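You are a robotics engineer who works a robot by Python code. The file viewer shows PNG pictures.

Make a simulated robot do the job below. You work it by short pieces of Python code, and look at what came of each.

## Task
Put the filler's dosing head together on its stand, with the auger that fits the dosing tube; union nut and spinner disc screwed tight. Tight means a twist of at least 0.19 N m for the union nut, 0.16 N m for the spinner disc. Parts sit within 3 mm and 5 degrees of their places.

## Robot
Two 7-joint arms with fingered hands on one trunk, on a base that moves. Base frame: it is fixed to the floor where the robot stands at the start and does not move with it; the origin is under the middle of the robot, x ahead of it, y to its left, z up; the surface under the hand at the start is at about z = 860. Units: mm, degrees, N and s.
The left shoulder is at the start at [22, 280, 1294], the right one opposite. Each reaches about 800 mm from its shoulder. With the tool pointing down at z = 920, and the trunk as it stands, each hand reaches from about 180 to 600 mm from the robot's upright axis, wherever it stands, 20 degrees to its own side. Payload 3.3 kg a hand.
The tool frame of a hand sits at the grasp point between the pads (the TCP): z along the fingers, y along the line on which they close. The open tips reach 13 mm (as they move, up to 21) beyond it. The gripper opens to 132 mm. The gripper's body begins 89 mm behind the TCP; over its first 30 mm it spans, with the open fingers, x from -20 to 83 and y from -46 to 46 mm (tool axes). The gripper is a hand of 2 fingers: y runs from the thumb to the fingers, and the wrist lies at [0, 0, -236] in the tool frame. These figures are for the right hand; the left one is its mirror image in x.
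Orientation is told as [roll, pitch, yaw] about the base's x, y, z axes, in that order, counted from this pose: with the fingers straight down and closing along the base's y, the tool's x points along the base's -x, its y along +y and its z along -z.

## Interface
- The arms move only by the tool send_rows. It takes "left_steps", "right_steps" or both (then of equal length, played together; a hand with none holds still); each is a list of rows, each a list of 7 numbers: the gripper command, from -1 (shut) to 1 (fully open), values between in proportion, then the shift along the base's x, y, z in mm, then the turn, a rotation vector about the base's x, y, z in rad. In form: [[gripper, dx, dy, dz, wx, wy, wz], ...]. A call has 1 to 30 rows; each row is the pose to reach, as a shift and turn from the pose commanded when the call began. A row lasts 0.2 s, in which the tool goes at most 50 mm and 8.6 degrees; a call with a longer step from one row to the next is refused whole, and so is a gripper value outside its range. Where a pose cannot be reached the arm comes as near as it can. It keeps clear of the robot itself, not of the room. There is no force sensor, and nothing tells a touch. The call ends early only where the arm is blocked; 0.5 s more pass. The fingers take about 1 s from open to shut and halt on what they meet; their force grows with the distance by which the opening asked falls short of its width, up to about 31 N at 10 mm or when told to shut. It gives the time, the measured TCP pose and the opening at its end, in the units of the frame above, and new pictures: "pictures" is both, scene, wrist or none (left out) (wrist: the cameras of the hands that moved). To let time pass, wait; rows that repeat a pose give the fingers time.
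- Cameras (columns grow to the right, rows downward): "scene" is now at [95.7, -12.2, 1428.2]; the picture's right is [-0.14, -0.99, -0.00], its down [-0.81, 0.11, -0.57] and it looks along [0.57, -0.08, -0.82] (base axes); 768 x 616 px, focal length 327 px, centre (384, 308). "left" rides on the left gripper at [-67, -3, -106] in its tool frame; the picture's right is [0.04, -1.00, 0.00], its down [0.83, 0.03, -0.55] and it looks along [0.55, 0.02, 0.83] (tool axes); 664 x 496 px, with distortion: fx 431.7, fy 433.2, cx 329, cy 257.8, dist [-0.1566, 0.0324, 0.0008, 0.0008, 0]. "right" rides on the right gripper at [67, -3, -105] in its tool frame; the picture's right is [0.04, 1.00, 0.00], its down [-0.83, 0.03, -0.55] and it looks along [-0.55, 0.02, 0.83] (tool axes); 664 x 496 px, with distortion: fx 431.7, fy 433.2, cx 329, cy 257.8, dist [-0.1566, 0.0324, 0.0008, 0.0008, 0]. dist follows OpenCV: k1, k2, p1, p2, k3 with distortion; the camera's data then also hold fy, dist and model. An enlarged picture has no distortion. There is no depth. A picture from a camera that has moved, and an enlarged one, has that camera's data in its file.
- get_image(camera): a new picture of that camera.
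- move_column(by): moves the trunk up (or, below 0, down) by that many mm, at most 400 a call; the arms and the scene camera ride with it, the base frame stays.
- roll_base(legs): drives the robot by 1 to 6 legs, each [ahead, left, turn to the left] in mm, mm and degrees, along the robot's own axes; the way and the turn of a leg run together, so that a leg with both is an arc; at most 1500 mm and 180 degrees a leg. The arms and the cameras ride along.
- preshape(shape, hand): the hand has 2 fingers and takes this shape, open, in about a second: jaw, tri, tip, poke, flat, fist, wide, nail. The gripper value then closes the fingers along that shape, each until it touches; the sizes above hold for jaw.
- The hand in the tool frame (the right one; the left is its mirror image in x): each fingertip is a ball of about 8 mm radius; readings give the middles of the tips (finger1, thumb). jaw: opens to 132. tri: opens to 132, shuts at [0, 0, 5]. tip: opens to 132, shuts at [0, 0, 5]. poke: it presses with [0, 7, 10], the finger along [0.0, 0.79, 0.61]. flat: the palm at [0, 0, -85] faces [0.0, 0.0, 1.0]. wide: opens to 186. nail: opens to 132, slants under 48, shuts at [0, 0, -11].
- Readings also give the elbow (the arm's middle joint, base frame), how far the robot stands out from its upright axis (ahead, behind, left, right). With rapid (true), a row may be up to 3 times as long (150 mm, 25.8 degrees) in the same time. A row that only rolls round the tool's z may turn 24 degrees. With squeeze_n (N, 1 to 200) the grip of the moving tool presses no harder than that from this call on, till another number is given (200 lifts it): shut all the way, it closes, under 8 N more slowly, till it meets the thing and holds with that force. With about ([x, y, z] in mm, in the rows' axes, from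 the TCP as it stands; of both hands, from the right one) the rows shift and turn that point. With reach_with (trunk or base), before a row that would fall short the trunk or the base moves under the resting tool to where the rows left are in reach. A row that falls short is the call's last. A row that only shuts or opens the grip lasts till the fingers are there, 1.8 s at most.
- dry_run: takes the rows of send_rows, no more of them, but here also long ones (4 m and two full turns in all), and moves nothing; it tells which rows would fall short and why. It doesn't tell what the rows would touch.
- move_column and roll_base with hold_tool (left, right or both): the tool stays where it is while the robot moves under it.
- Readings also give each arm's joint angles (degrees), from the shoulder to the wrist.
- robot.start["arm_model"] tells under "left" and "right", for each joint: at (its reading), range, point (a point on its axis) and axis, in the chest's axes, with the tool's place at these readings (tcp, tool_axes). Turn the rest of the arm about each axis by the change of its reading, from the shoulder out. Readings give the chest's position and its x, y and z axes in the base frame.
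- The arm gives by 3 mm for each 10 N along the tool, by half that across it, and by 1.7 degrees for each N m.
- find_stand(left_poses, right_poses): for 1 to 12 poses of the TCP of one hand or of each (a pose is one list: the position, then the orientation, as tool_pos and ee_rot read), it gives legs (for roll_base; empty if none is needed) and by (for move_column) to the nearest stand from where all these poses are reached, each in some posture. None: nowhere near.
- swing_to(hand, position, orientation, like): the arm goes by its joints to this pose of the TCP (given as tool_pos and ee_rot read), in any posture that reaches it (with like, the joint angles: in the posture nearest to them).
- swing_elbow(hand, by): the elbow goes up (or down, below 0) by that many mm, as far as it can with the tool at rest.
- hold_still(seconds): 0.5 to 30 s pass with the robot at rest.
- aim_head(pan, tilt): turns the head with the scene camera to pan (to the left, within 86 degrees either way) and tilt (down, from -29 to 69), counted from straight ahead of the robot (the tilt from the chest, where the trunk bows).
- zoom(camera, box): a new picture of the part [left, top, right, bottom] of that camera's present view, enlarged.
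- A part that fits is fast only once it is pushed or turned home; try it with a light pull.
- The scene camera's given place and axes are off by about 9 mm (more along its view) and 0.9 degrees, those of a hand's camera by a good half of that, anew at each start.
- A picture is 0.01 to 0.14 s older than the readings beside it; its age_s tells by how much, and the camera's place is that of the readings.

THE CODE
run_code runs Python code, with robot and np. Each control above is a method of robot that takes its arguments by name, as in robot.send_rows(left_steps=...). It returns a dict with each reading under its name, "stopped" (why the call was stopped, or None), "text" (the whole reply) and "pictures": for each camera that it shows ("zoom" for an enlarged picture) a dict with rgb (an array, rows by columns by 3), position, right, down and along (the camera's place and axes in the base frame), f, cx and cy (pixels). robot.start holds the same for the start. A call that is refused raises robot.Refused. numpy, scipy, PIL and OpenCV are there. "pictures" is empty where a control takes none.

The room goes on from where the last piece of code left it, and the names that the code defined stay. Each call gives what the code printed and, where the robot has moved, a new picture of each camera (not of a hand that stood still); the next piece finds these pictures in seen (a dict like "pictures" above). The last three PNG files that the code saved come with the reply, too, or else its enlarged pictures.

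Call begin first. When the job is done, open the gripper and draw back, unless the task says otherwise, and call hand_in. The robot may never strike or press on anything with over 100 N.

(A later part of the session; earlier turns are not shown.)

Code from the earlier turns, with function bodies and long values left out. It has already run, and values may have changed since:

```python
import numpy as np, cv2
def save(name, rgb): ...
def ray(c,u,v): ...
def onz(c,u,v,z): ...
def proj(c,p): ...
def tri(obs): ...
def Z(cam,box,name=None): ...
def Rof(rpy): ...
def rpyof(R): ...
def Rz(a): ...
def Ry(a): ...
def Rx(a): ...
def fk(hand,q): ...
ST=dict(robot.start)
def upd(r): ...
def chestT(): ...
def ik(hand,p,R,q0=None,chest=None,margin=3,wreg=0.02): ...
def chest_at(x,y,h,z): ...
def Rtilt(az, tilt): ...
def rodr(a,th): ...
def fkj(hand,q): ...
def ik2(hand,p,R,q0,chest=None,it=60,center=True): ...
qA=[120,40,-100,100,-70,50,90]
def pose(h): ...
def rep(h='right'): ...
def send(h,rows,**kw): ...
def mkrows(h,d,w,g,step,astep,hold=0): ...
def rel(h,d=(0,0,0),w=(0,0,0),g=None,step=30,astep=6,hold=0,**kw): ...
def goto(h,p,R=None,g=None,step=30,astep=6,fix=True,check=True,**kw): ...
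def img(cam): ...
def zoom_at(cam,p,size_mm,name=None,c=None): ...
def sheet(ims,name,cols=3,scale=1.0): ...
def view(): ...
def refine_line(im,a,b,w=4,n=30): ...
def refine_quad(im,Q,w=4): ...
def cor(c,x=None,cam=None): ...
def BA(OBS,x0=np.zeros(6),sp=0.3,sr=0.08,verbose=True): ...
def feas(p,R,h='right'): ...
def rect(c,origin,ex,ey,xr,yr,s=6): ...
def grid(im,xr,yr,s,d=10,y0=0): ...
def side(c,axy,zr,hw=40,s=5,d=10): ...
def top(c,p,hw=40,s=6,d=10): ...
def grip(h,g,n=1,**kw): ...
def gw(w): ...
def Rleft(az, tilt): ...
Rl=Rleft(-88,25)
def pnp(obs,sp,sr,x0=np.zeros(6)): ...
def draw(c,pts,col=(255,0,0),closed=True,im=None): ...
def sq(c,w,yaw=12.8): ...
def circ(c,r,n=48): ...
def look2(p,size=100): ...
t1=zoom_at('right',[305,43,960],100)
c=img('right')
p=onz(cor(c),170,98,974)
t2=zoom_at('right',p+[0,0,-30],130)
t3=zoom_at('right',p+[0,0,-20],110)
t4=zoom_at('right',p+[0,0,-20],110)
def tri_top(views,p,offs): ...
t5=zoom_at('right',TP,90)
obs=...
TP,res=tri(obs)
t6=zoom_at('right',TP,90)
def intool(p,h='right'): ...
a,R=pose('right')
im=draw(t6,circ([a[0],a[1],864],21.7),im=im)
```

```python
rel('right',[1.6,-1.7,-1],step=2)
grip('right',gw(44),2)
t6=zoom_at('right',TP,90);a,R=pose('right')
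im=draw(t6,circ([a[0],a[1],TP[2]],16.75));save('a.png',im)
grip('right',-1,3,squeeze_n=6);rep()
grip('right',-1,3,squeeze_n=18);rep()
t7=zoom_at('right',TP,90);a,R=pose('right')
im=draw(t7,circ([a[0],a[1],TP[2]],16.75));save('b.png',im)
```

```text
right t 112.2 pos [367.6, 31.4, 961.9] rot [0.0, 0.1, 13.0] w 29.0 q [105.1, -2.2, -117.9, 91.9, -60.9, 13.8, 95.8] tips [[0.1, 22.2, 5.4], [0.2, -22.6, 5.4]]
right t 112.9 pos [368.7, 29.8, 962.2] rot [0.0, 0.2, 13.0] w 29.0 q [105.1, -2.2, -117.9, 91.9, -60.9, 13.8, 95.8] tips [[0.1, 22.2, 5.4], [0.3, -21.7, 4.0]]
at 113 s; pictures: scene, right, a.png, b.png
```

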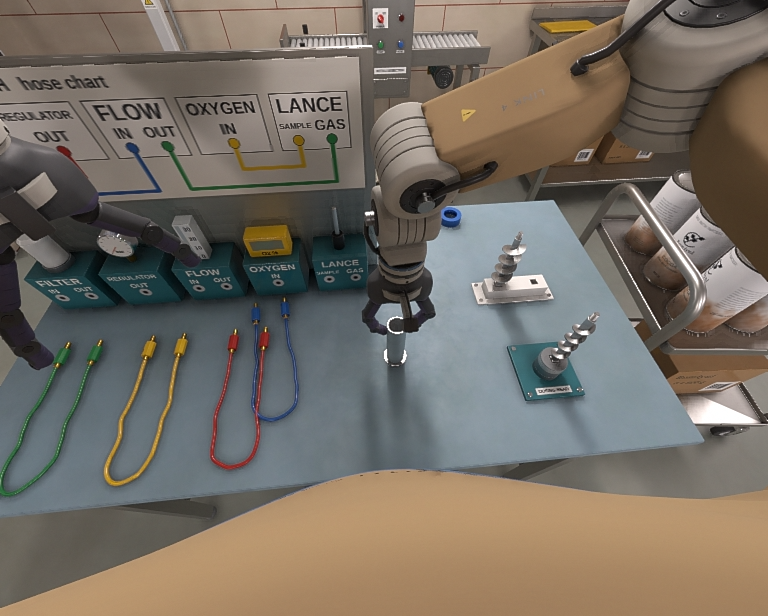

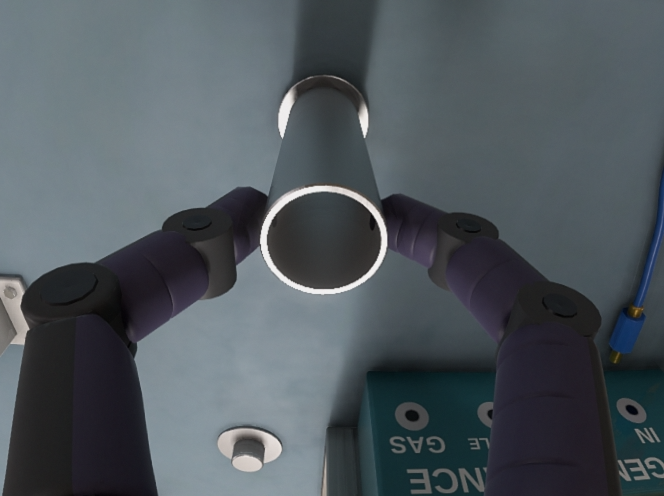

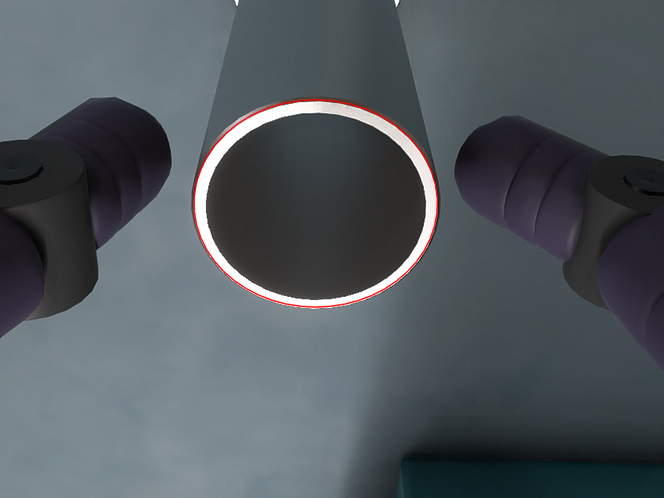

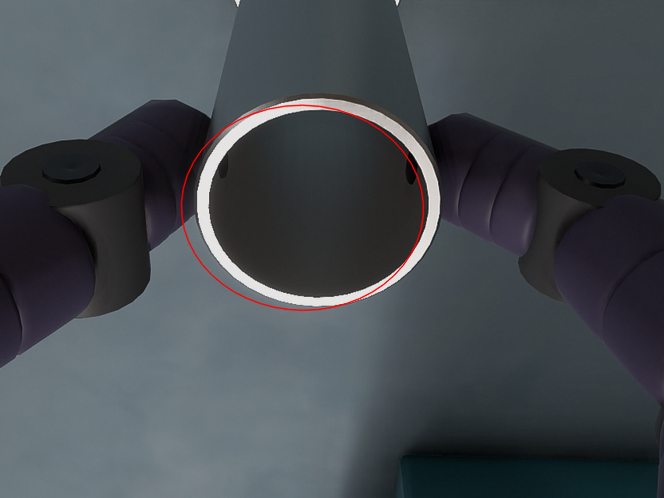

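```python
rel('right',[0,0,20],step=5)
t8=zoom_at('right',pose('right')[0]+[0,0,-40],130,'a.png')
goto('right',[368,20,1175],Rof([0,0,13]),step=20,fix=False);rep()
goto('right',[373.7,-250.5,1175],Rof([0,0,13]),step=20,fix=False);rep()
goto('left',[330,60,1170],Rleft(-88,10),fix=False)
goto('left',[350,-35,1045],Rl,fix=False);rep('left')
l1,s1=look2([373,-250,1065],130);save('b.png',l1['rgb']);save('c.png',s1['rgb'])
```

```text
right t 117.2 pos [368.2, 19.0, 1173.3] rot [-0.2, 0.3, 13.1] w 29.0 q [134.9, 1.2, -110.7, 90.4, -70.4, 44.4, 90.4] tips [[0.1, 22.2, 5.4], [0.3, -21.7, 4.0]]
right t 120.6 pos [374.6, -252.8, 1176.1] rot [0.3, -0.4, 13.3] w 28.7 q [153.5, 48.6, -126.9, 124.3, -80.9, 39.0, 67.5] tips [[0.1, 22.2, 5.4], [0.3, -21.7, 4.0]]
left t 125.3 pos [349.6, -33.7, 1046.9] rot [0.0, 25.1, 92.1] w 132.1 q [106.1, -10.0, -104.8, 81.9, -48.2, 20.3, -1.6] tips [[0.0, 74.1, 4.6], [0.3, -75.1, 4.6]]
at 125 s; pictures: scene, right, left, a.png, b.png, c.png
```

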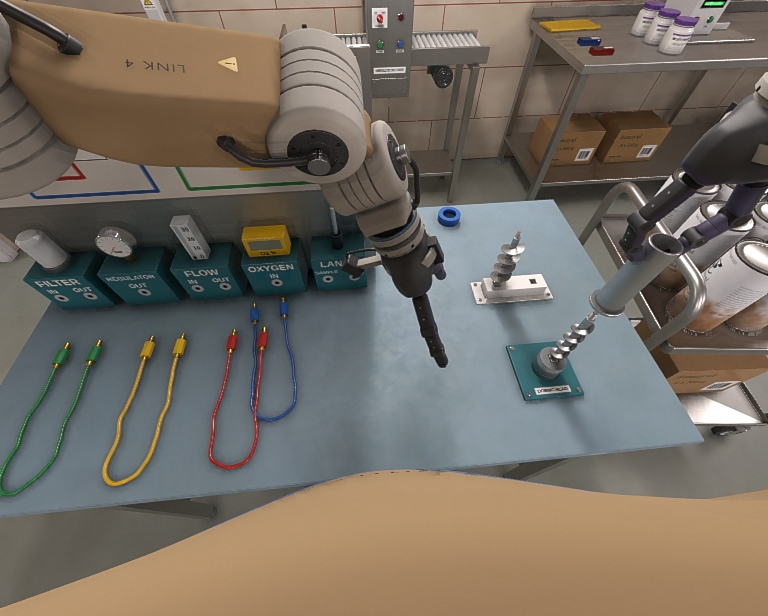

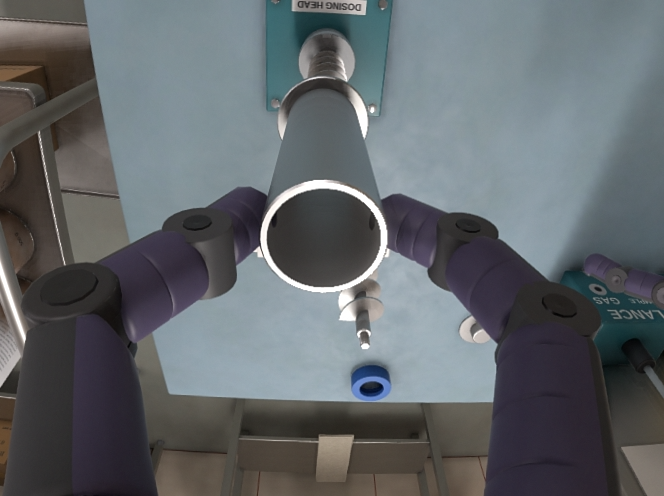

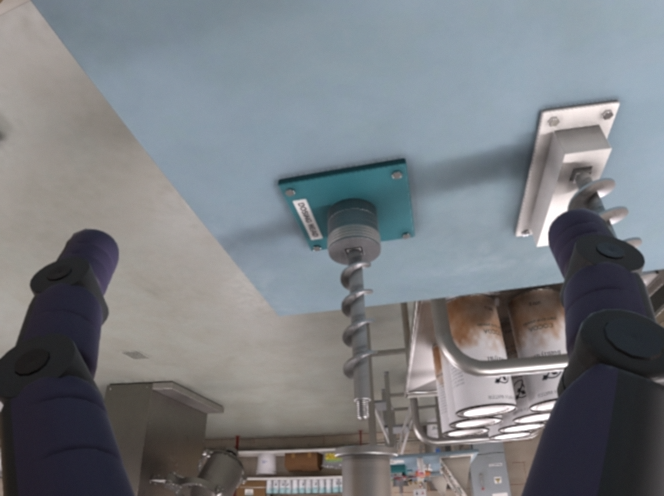

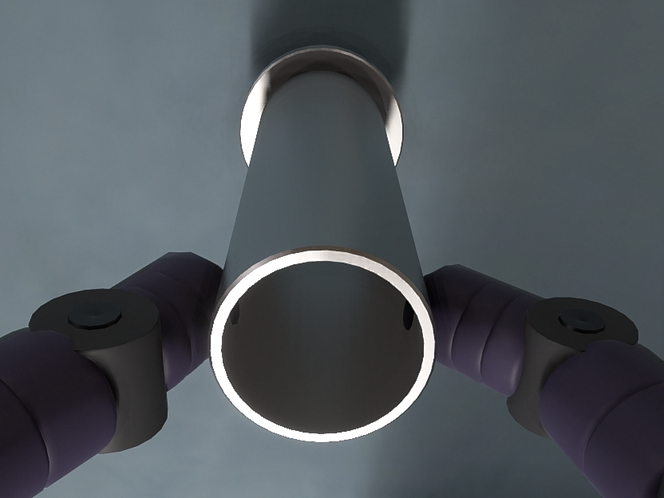

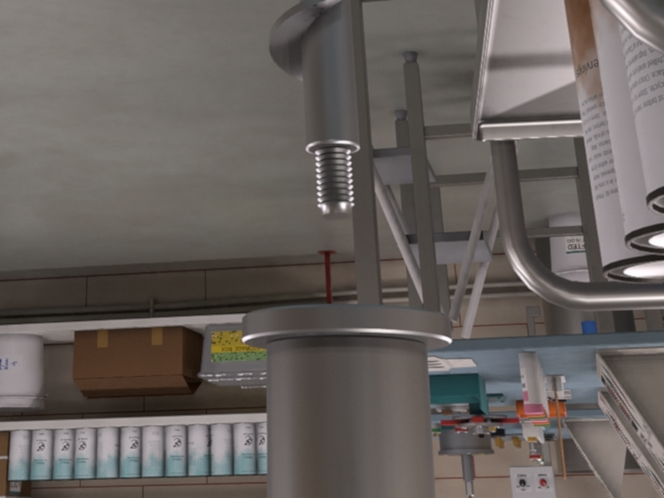

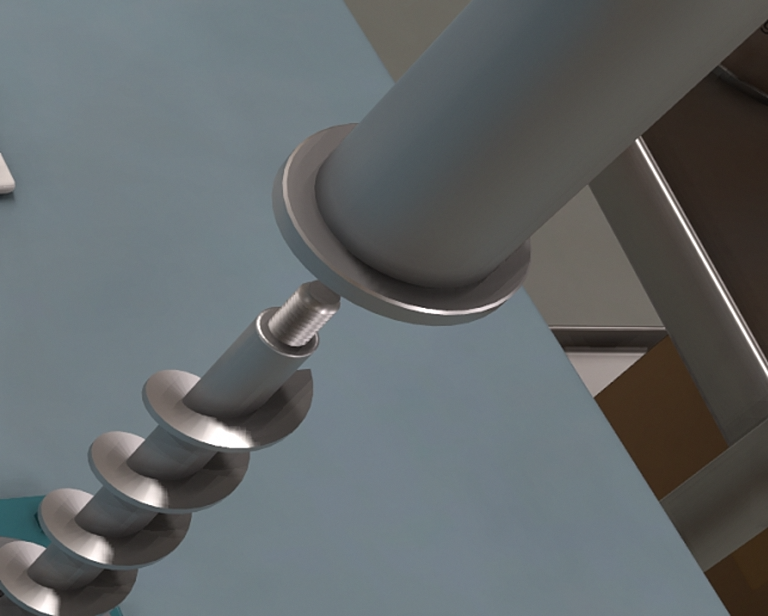

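```python
rel('right',[-0.7,1.5,-46],step=8);rep()
AX0=np.array([373.7,-250.5])
def three(zc,size,zr,hw=30,s=7,cams=('left','scene','right'),axy=None,name='a.png',d=5):
    axy=AX0 if axy is None else axy
    cs=[zoom_at(c,[axy[0],axy[1],zc],size) for c in cams];o=[side(c,axy,zr,hw,s,d) for c in cs]
    sheet([x[0] for x in o],name,len(cs));print([x[1][:2] for x in o]);return cs
cs=three(1025,150,(975,1075))
```

```text
right t 127.7 pos [373.1, -249.1, 1130.0] rot [0.2, -0.4, 13.3] w 28.7 q [147.6, 50.0, -128.1, 129.6, -75.3, 31.2, 73.5] tips [[0.1, 22.2, 5.4], [0.3, -21.7, 4.0]]
[array([-1.  , -0.08]), array([-0.67, -0.74]), array([ 0.24, -0.97])]
at 128 s; pictures: scene, right, a.png
```

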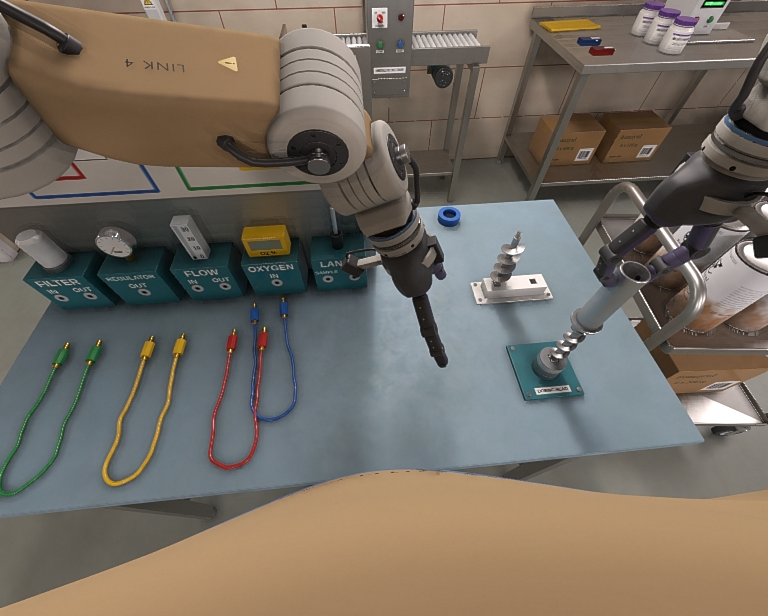

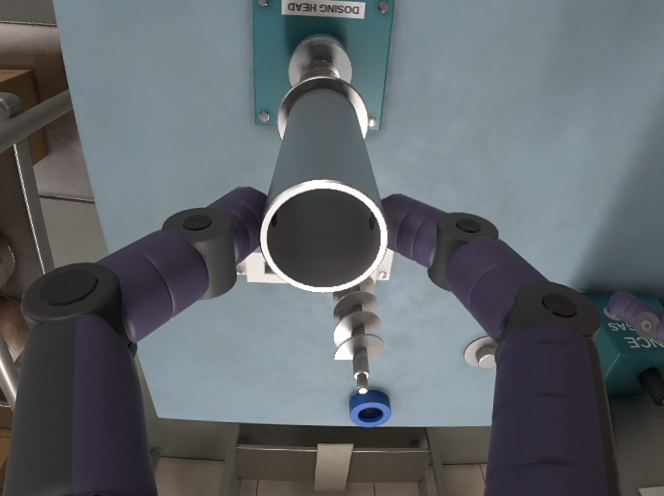

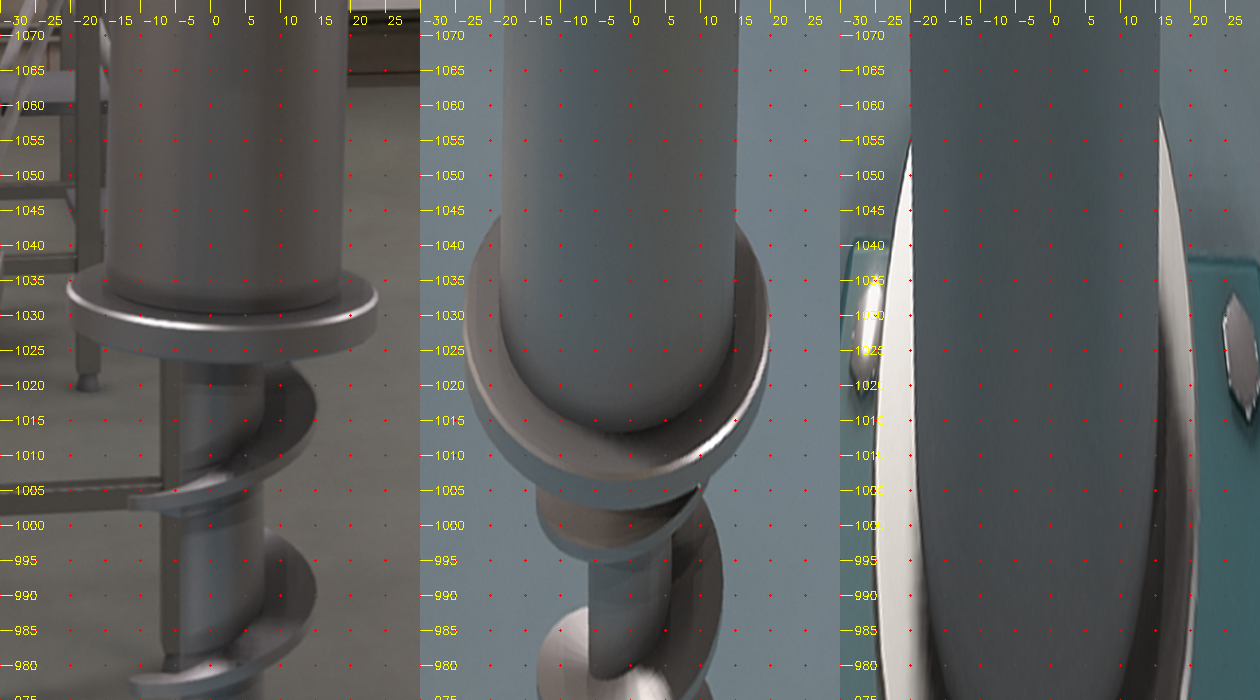

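```python
rel('right',[0,-2.3,-3],[0,0.9,0],step=2,about=[0,0,-102]);rep()
cs=three(1025,150,(975,1075),cams=('left','scene'))
```

```text
right t 128.4 pos [373.9, -250.7, 1127.6] rot [0.3, 0.6, 13.2] w 28.7 q [146.9, 50.2, -128.7, 128.5, -75.5, 31.3, 72.1] tips [[0.1, 22.2, 5.4], [0.3, -21.7, 4.0]]
[array([-1.  , -0.08]), array([-0.67, -0.74])]
at 128 s; pictures: scene, right, a.png
```

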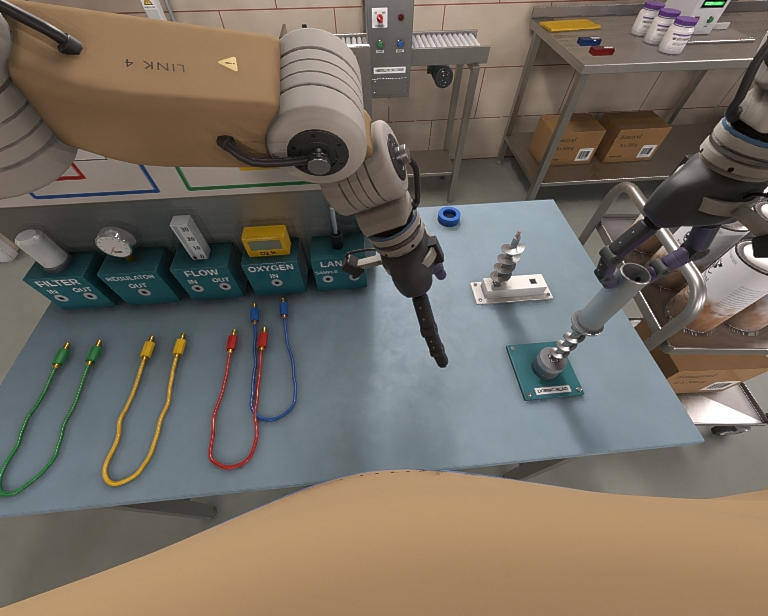

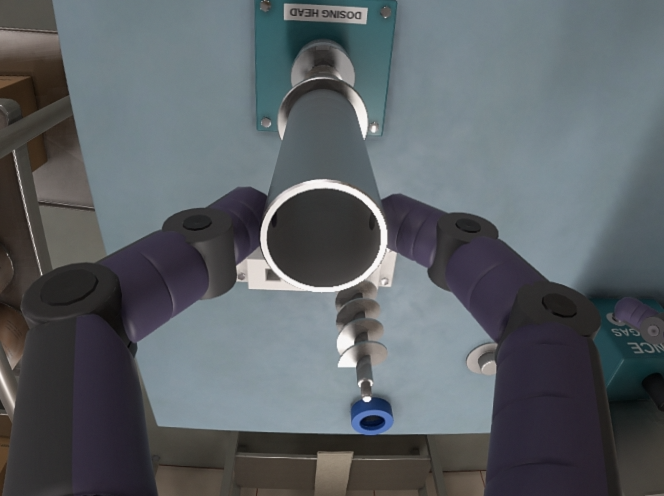

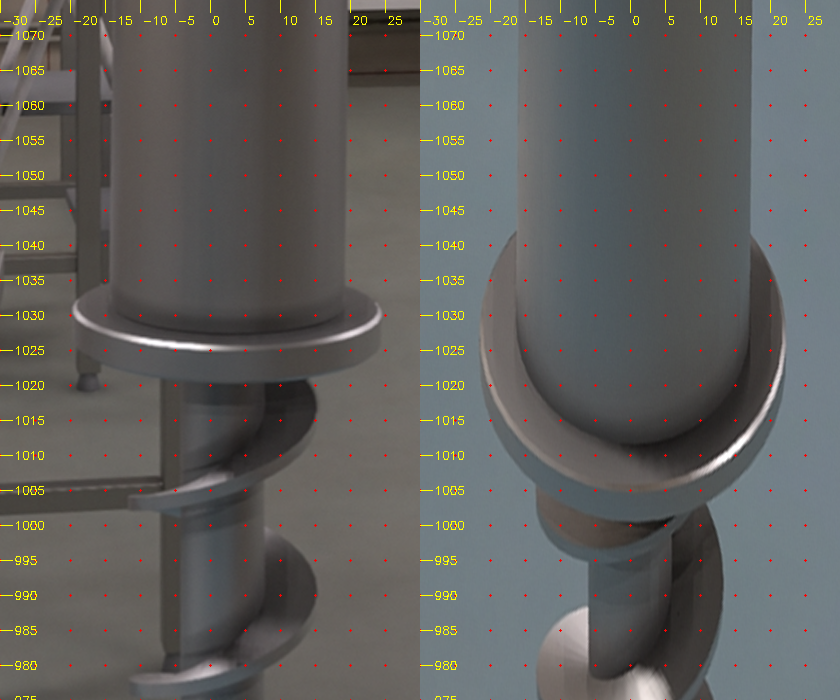

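```python
rel('right',[0.7,0,0],step=2)
rel('right',[0,0,-14],step=2);rep()
h0=Z('right',[220,60,430,320])
rel('right',[0,0,-20],step=3);rep()
h1=Z('right',[220,60,430,320])
sheet([h0,h1],'b.png',2)
cs=three(995,150,(945,1045),cams=('left','scene'))
```

```text
right t 130.6 pos [375.1, -251.3, 1111.6] rot [0.3, 0.5, 13.2] w 28.7 q [144.7, 50.8, -129.1, 129.3, -74.5, 28.5, 72.7] tips [[0.1, 22.2, 5.4], [0.3, -21.7, 4.0]]
right t 132.5 pos [375.4, -251.9, 1094.2] rot [0.3, 0.5, 13.2] w 28.7 q [142.2, 50.9, -131.3, 130.3, -71.7, 24.5, 73.7] tips [[0.1, 22.2, 5.4], [0.3, -21.7, 4.0]]
[array([-1.  , -0.08]), array([-0.67, -0.74])]
at 132 s; pictures: scene, right, b.png, a.png
```

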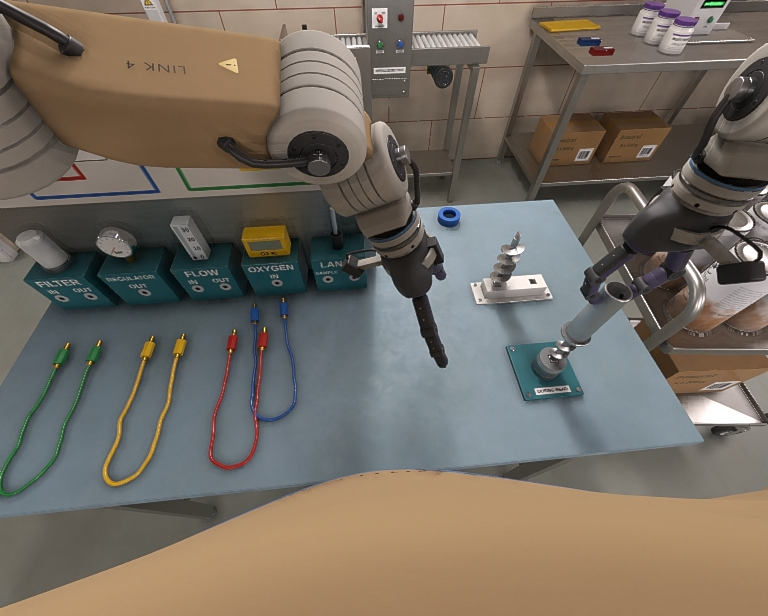

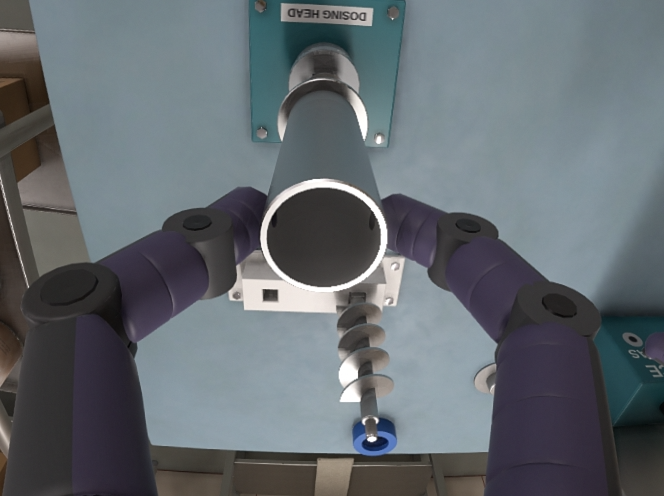

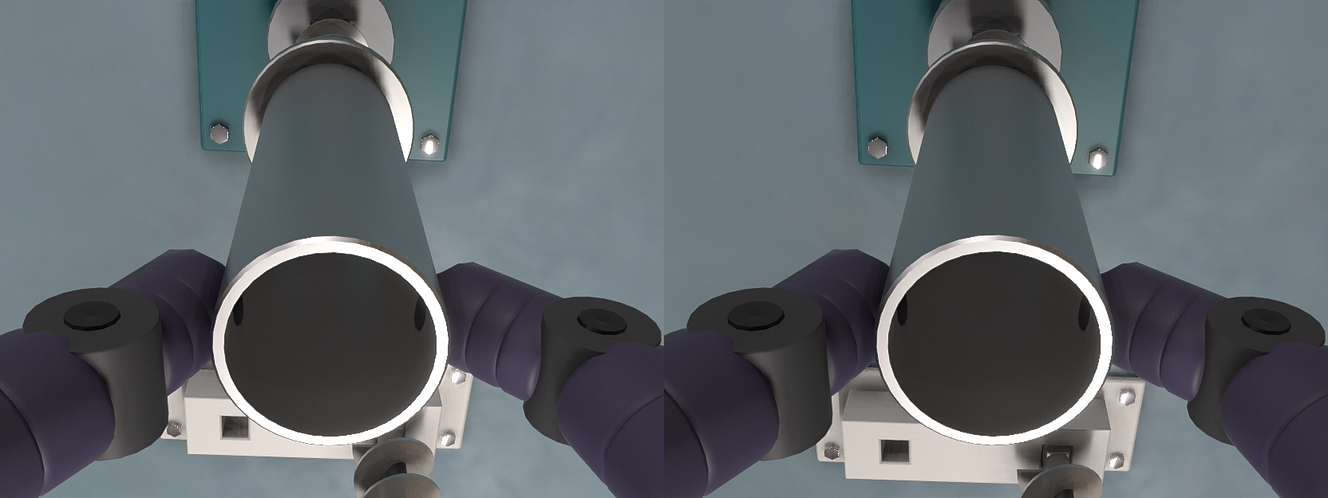

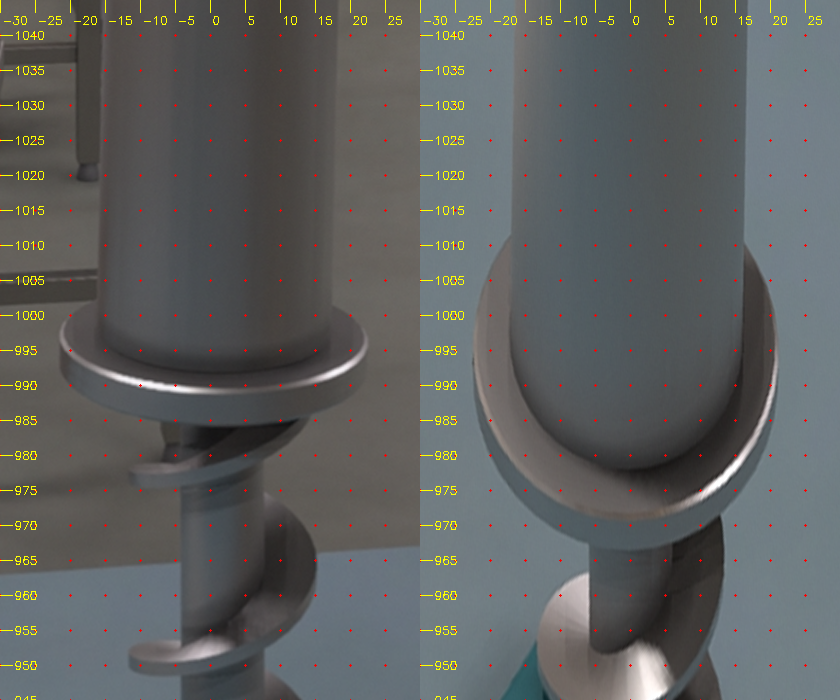

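```python
rel('right',[-0.9,0,0],step=2)
for dz in (25,25,24):
    rel('right',[0,0,-dz],step=4);rep()
    h=Z('right',[220,60,430,320])
    dd=np.abs(h['rgb'][230:450,205:455].astype(float)-h1['rgb'][230:450,205:455]).mean();print('rim change',dd)
    if dd>22: break
cs=three(925,150,(875,975),cams=('left','scene'))
```

```text
right t 134.6 pos [374.4, -251.3, 1067.5] rot [0.3, 0.6, 13.2] w 28.7 q [137.8, 51.3, -132.0, 131.4, -69.8, 19.5, 74.7] tips [[0.1, 22.2, 5.4], [0.3, -21.7, 4.0]]
rim change 12.419927272727273
right t 136.5 pos [374.9, -251.4, 1042.9] rot [0.3, 0.5, 13.2] w 28.7 q [131.8, 52.3, -130.6, 131.4, -69.6, 14.4, 74.6] tips [[0.1, 22.2, 5.4], [0.3, -21.7, 4.0]]
rim change 18.484042424242425
right t 138.2 pos [373.6, -250.6, 1019.6] rot [0.3, 0.6, 13.2] w 28.7 q [125.9, 52.8, -129.5, 130.6, -69.0, 9.6, 74.0] tips [[0.1, 22.2, 5.4], [0.3, -21.7, 4.0]]
rim change 22.70701818181818
[array([-1.  , -0.08]), array([-0.67, -0.74])]
at 138 s; pictures: scene, right, a.png
```

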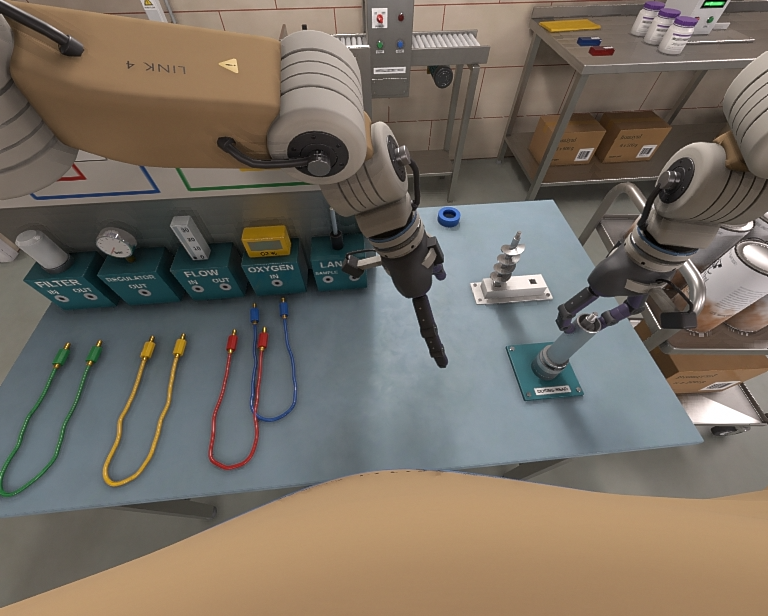

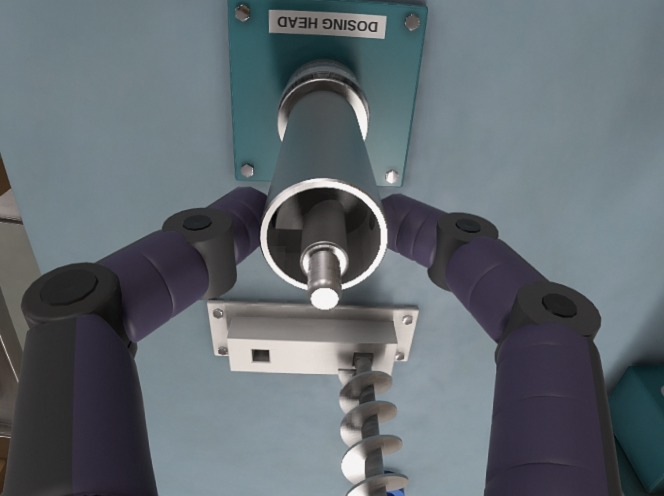

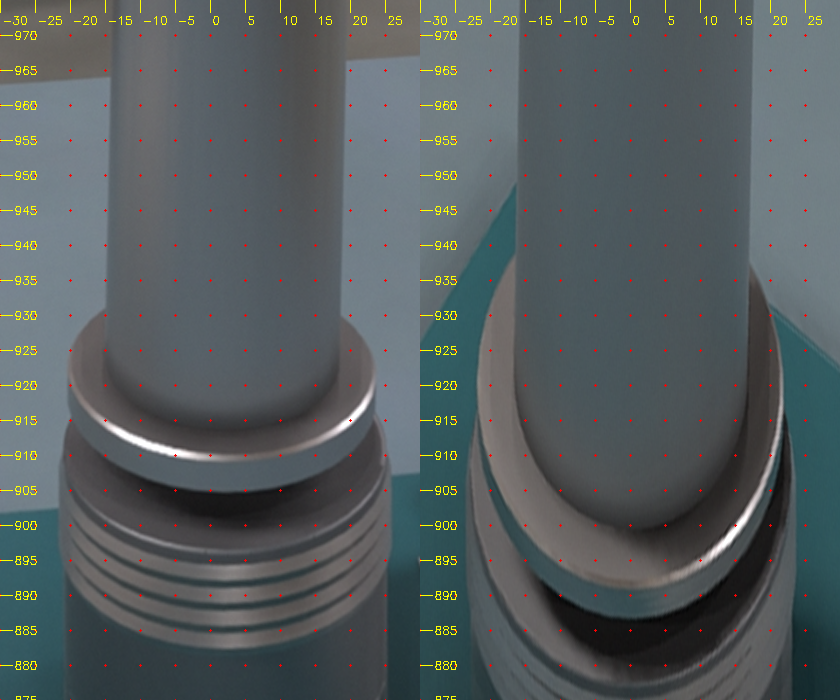

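```python
rel('right',[-0.2,0.1,-8.5],step=1.5);rep()
cs=three(925,150,(875,975),cams=('left','scene'))
```

```text
right t 139.7 pos [374.4, -250.5, 1013.1] rot [0.3, 0.5, 13.2] w 29.1 q [124.6, 52.8, -129.8, 130.3, -68.3, 8.2, 73.8] tips [[0.1, 22.2, 5.4], [0.3, -21.7, 4.0]]
[array([-1.  , -0.08]), array([-0.67, -0.74])]
at 140 s; pictures: scene, right, a.png
```

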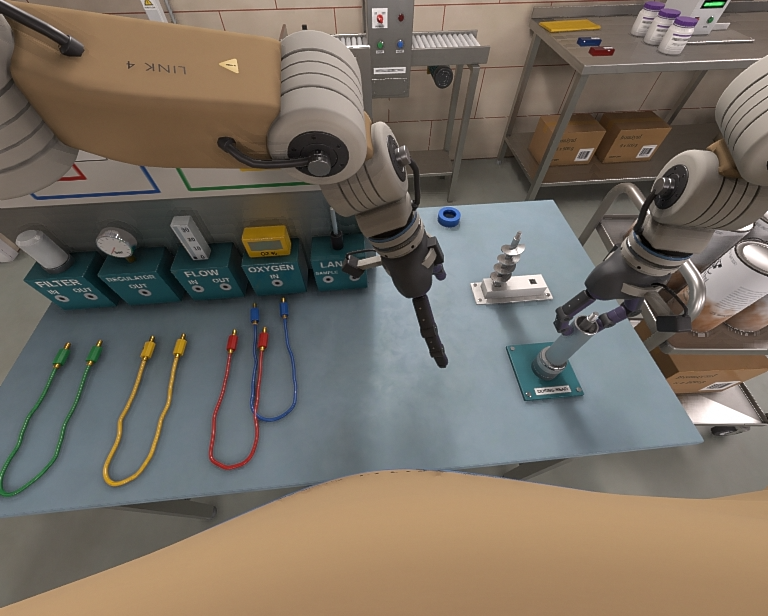

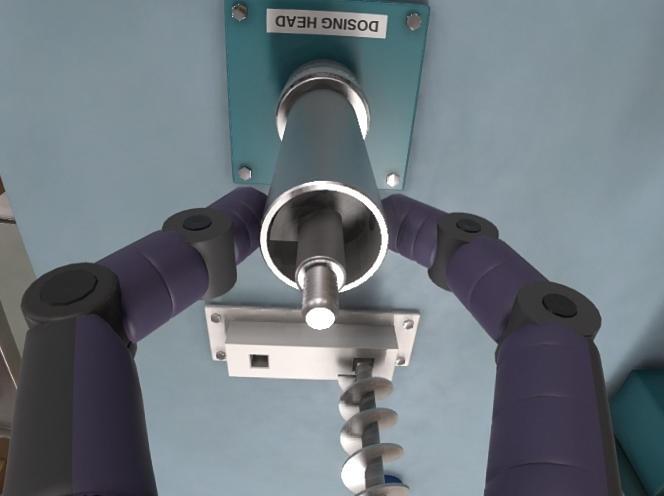

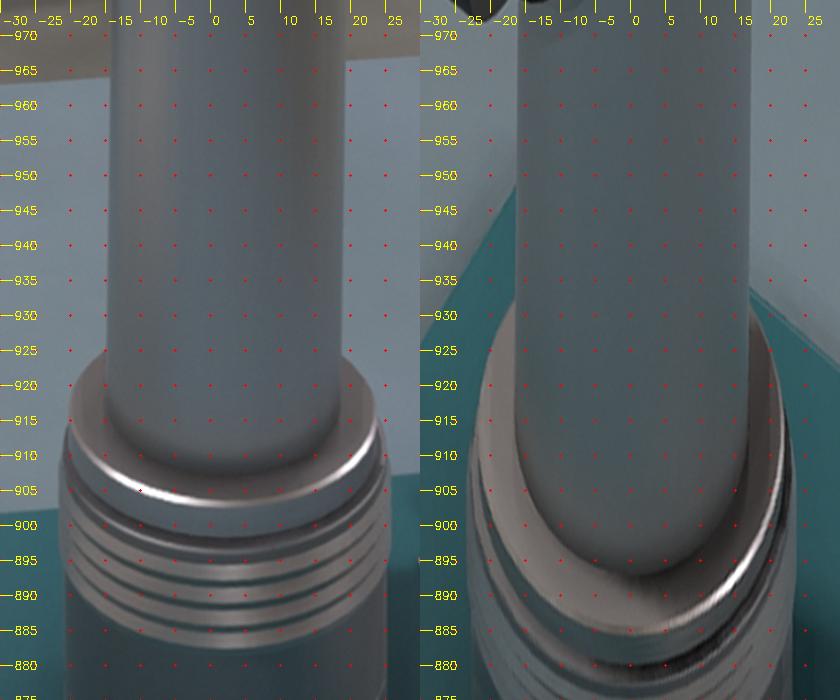

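```python
rel('right',[0,0,1],step=1.5)
grip('right',gw(40),2);grip('right',gw(70),2)
rel('right',[0,0,75],step=15);rep()
cs=three(975,260,(880,1060),s=5,cams=('left','scene'),d=10)
r1=zoom_at('right',[373.5,-250.5,1020],80,'b.png')
```

```text
right t 143.7 pos [374.4, -251.7, 1087.8] rot [0.6, 0.3, 13.2] w 68.6 q [136.2, 53.4, -123.8, 130.5, -76.6, 22.8, 73.7] tips [[-0.4, 43.1, 4.4], [0.1, -42.9, 4.6]]
[array([-1.  , -0.08]), array([-0.67, -0.74])]
at 144 s; pictures: scene, right, a.png, b.png
```

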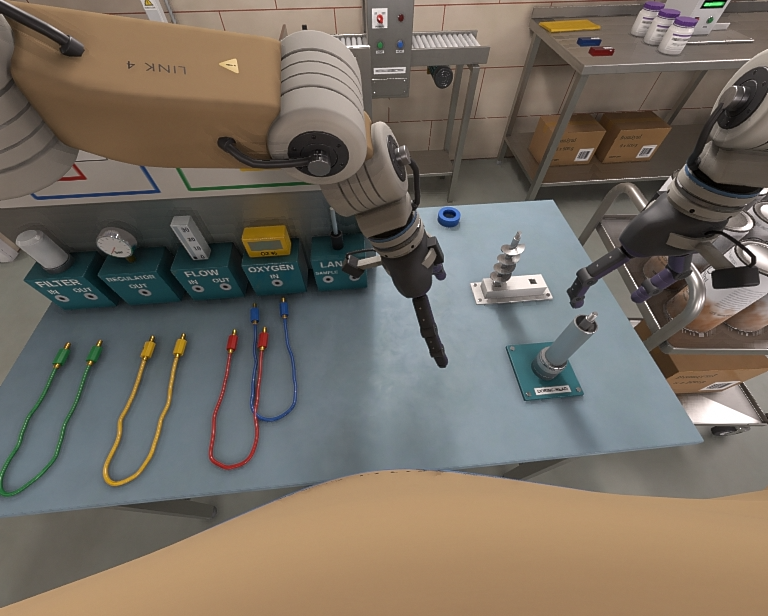

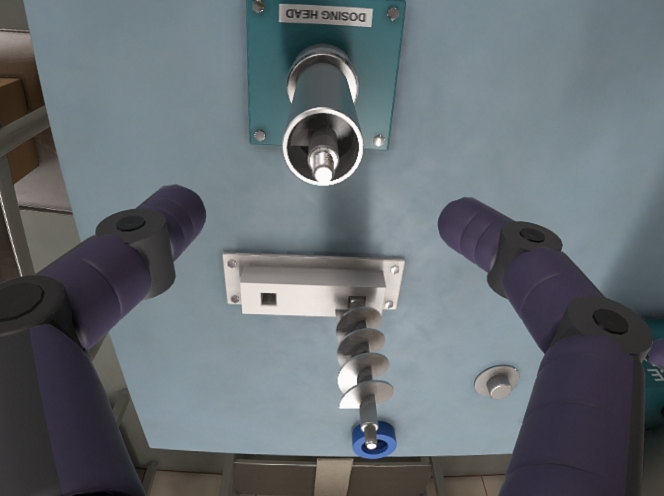

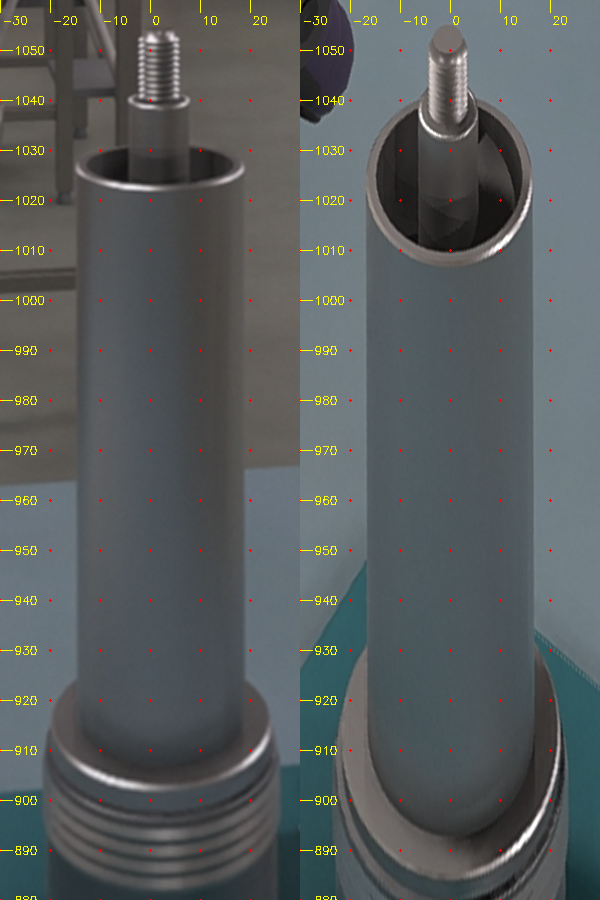

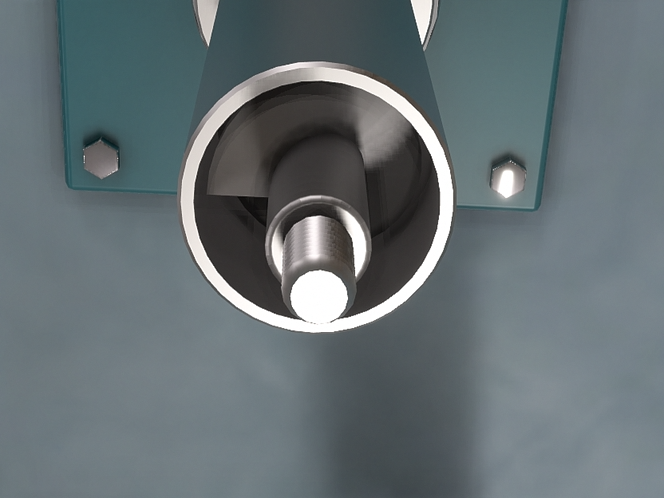

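```python
goto('left',[330,60,1170],Rleft(-88,10),fix=False)
goto('left',[230,290,1180],Rof([0,0,60]),fix=False)
def scan(ch,tilt,z,azs,xy=(373.5,-250.3),q0=qA):
    c=chest_at(*ch);q=np.array(q0,float);out=[]
    for az in azs:
        q,e,m,el=ik2('right',[xy[0],xy[1],z],Rtilt(az,tilt),q,c,it=40 if out else 80)
        out.append((az,q.round(),e,m,el))
    return out
for ch in [(0,0,15,1294),(0,0,0,1294),(-60,0,0,1294),(-20,80,0,1294),(0,0,0,1220)]:
    print(ch)
    o=scan(ch,38,908,range(120,-101,-20),q0=[110,70,-110,100,-60,30,-50])
    print('  ',' '.join('%d:%s'%(a,('%d'%m if e<2 else 'X')) for a,q,e,m,el in o))
    if ch==(0,0,0,1294):
        for a,q,e,m,el in o: print('     ',a,q,el.round())
    o=scan(ch,38,1080,range(120,-101,-20),q0=[110,70,-110,100,-60,30,-50])
    print('  hi',' '.join('%d:%s'%(a,('%d'%m if e<2 else 'X')) for a,q,e,m,el in o))
```

```text
(0, 0, 15, 1294)
   120:29 100:40 80:30 60:19 40:10 20:5 0:3 -20:6 -40:X -60:X -80:X -100:X
  hi 120:12 100:13 80:15 60:2 40:X 20:X 0:X -20:X -40:X -60:X -80:X -100:X
(0, 0, 0, 1294)
   120:27 100:35 80:43 60:32 40:22 20:16 0:15 -20:5 -40:4 -60:2 -80:0 -100:X
      120 [  85.   35. -120.   65.  -55.   47.  -84.] [ 271. -426. 1261.]
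      100 [  79.   50. -106.   83.  -49.   31.  -63.] [ 222. -486. 1248.]
      80 [ 71.  61. -97.  98. -40.  15. -44.] [ 175. -520. 1237.]
      60 [ 62.  67. -92. 112. -32.  -4. -27.] [ 143. -536. 1230.]
      40 [ 55.  68. -90. 122. -26. -26. -11.] [ 132. -538. 1219.]
      20 [ 52.  63. -88. 128. -27. -49.   8.] [ 144. -525. 1198.]
      0 [  72.   42. -107.  128.  -66.  -66.   77.] [ 241. -454. 1216.]
      -20 [  94.    3. -140.  123.  -78.  -47.  150.] [ 313. -276. 1293.]
      -40 [  95.   -5. -139.  113.  -79.  -28.  164.] [ 309. -235. 1299.]
      -60 [  94.   -8. -136.  100.  -81.  -12.  169.] [ 306. -219. 1296.]
      -80 [  92.  -10. -135.   82.  -83.    3.  171.] [ 304. -208. 1285.]
      -100 [  89.  -14. -139.   62.  -84.   18.  171.] [ 298. -191. 1269.]
  hi 120:20 100:27 80:30 60:17 40:5 20:X 0:X -20:0 -40:11 -60:4 -80:0 -100:0
(-60, 0, 0, 1294)
   120:8 100:33 80:40 60:46 40:35 20:28 0:27 -20:13 -40:8 -60:5 -80:1 -100:X
  hi 120:7 100:27 80:31 60:32 40:20 20:12 0:10 -20:15 -40:13 -60:9 -80:4 -100:X
(-20, 80, 0, 1294)
   120:8 100:30 80:38 60:45 40:32 20:23 0:19 -20:14 -40:6 -60:5 -80:3 -100:0
  hi 120:0 100:19 80:24 60:27 40:18 20:7 0:0 -20:1 -40:9 -60:9 -80:6 -100:1
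(0, 0, 0, 1220)
   120:25 100:31 80:36 60:23 40:12 20:5 0:3 -20:8 -40:5 -60:0 -80:X -100:X
  hi 120:14 100:23 80:25 60:18 40:6 20:X 0:X -20:0 -40:11 -60:12 -80:7 -100:1
at 148 s; pictures: scene, left
```

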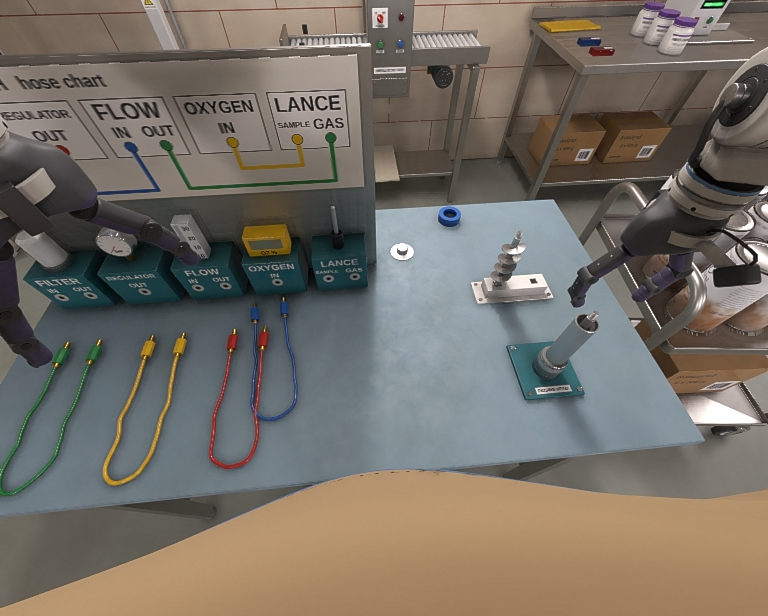

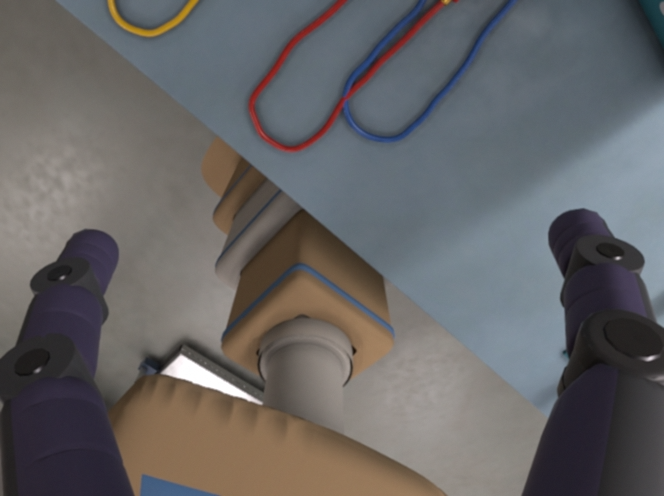

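```python
goto('right',[420,-220,1130],Rof([0,0,13]),fix=False)
n1=zoom_at('right',[775,-75,875],130)
r=upd(robot.roll_base(legs=[[0,0,27]]));print(r['stopped'],ST['robot x, y, heading'],ST['chest position']);rep();rep('left')
upd(robot.aim_head(pan=-50,tilt=45))
for az in (0,10,20): print(az,feas([775,-75,880],Rtilt(az,38)),feas([720,-80,960],Rtilt(az,38)))
save('a.png',n1['rgb'])
```

```text
None [-0.8, 0.5, 42.4] [4.0, 3.9, 1294.7]
right t 151.7 pos [473.7, -2.2, 1129.2] rot [-0.2, 0.2, 39.9] w 68.6 q [139.2, 41.7, -126.5, 114.9, -74.8, 30.9, 68.0] tips [[-0.4, 43.1, 4.4], [0.1, -42.9, 4.6]]
left t 151.7 pos [70.4, 363.5, 1180.5] rot [0.0, 0.4, 87.2] w 132.1 q [144.0, 32.0, -111.6, 124.3, -71.2, 41.8, -44.3] tips [[0.0, 74.1, 4.6], [0.3, -75.1, 4.6]]
0 (array([  73.,   51., -103.,   63.,  -37.,  -28.,   50.]), 0.0, 44, array([ 487., -221., 1227.])) (array([  89.,   62., -108.,   91.,  -57.,  -37.,   67.]), 0.0, 27, array([ 487., -266., 1281.]))
10 (array([  71.,   56., -103.,   66.,  -30.,  -24.,   38.]), 0.0, 44, array([ 484., -246., 1228.])) (array([  86.,   68., -105.,   94.,  -48.,  -34.,   50.]), 0.0, 36, array([ 477., -297., 1277.]))
20 (array([  70.,   59., -103.,   66.,  -25.,  -16.,   26.]), 0.0, 44, array([ 480., -263., 1229.])) (array([  84.,   73., -103.,   95.,  -40.,  -28.,   35.]), 0.0, 44, array([ 467., -320., 1275.]))
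at 153 s; pictures: scene, right, left, a.png
```

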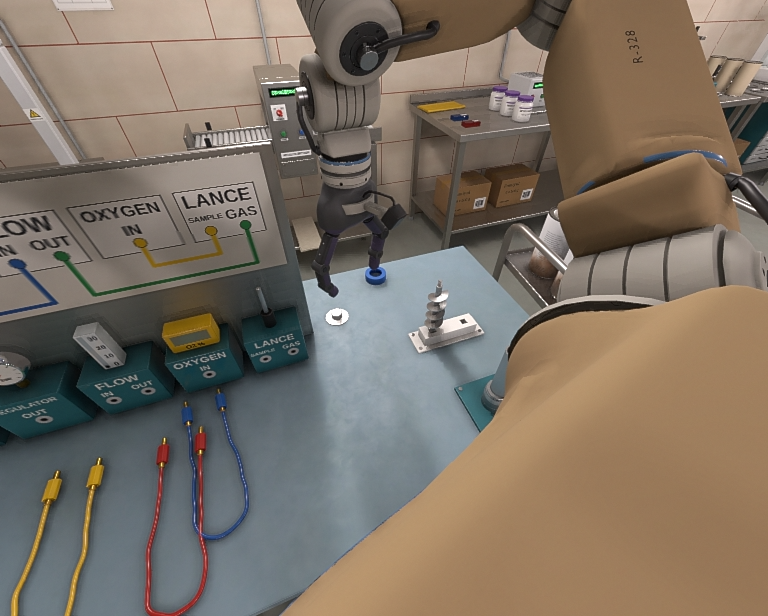

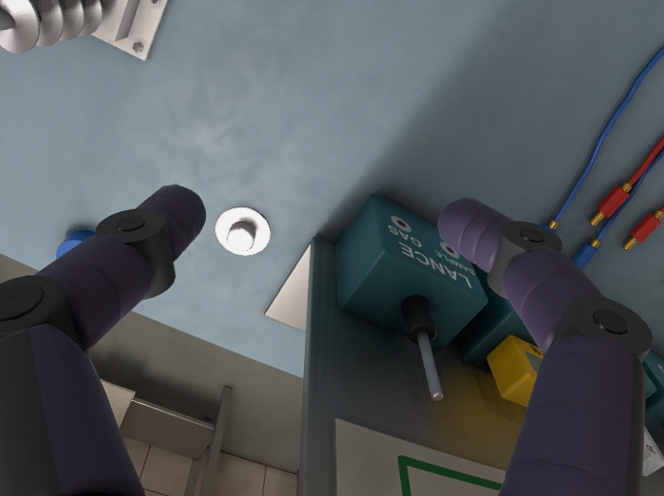

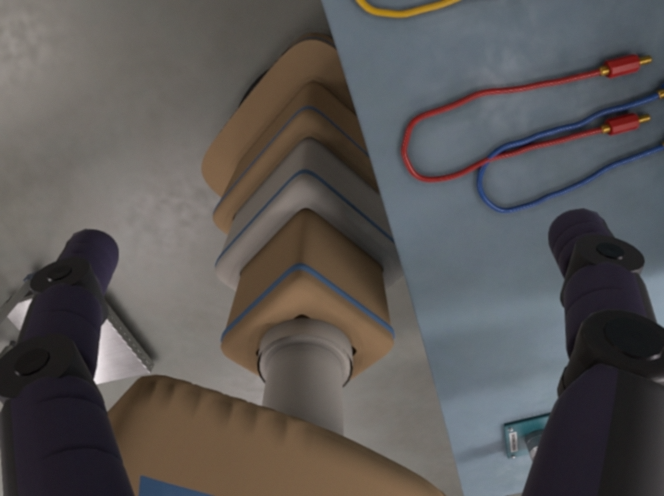

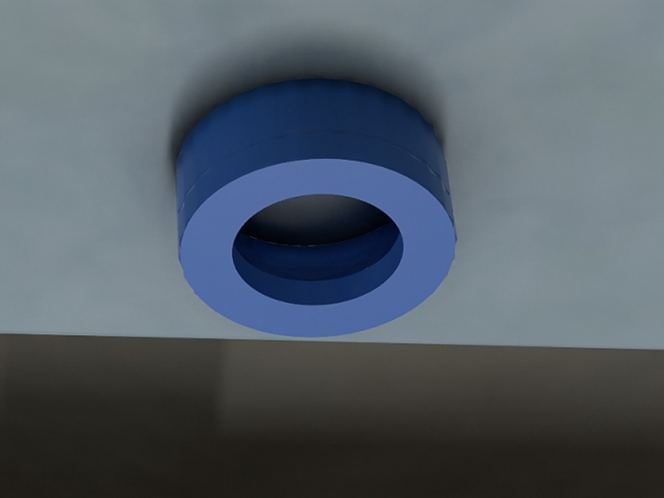

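```python
goto('right',[600,-50,1110],Rtilt(10,5),fix=False);rep()
d1=zoom_at('right',[640,30,875],110)
n2=zoom_at('right',[775,-75,875],110)
goto('right',[720,-70,1020],Rtilt(5,15),fix=False);rep()
n3=zoom_at('right',[775,-75,875],110)
goto('right',[750,-75,950],Rtilt(5,30),fix=False);rep()
n4=zoom_at('right',[775,-75,875],110)
sheet([n2,n3,n4,d1],'a.png',2)
```

```text
right t 155.4 pos [599.3, -49.3, 1109.7] rot [0.0, -5.0, 10.2] w 68.6 q [135.7, 47.3, -136.2, 92.7, -76.7, 23.5, 69.0] tips [[-0.4, 43.1, 4.4], [0.1, -42.9, 4.6]]
right t 157.2 pos [719.5, -72.1, 1020.1] rot [-0.1, -14.7, 4.6] w 68.6 q [110.9, 49.8, -126.4, 67.0, -67.2, 7.8, 55.2] tips [[-0.4, 43.1, 4.4], [0.1, -42.9, 4.6]]
right t 158.2 pos [750.1, -75.5, 950.7] rot [0.2, -30.2, 5.0] w 68.7 q [97.0, 56.7, -121.2, 77.0, -49.5, -16.7, 57.6] tips [[-0.4, 43.1, 4.4], [0.1, -42.9, 4.6]]
at 158 s; pictures: scene, right, a.png
```

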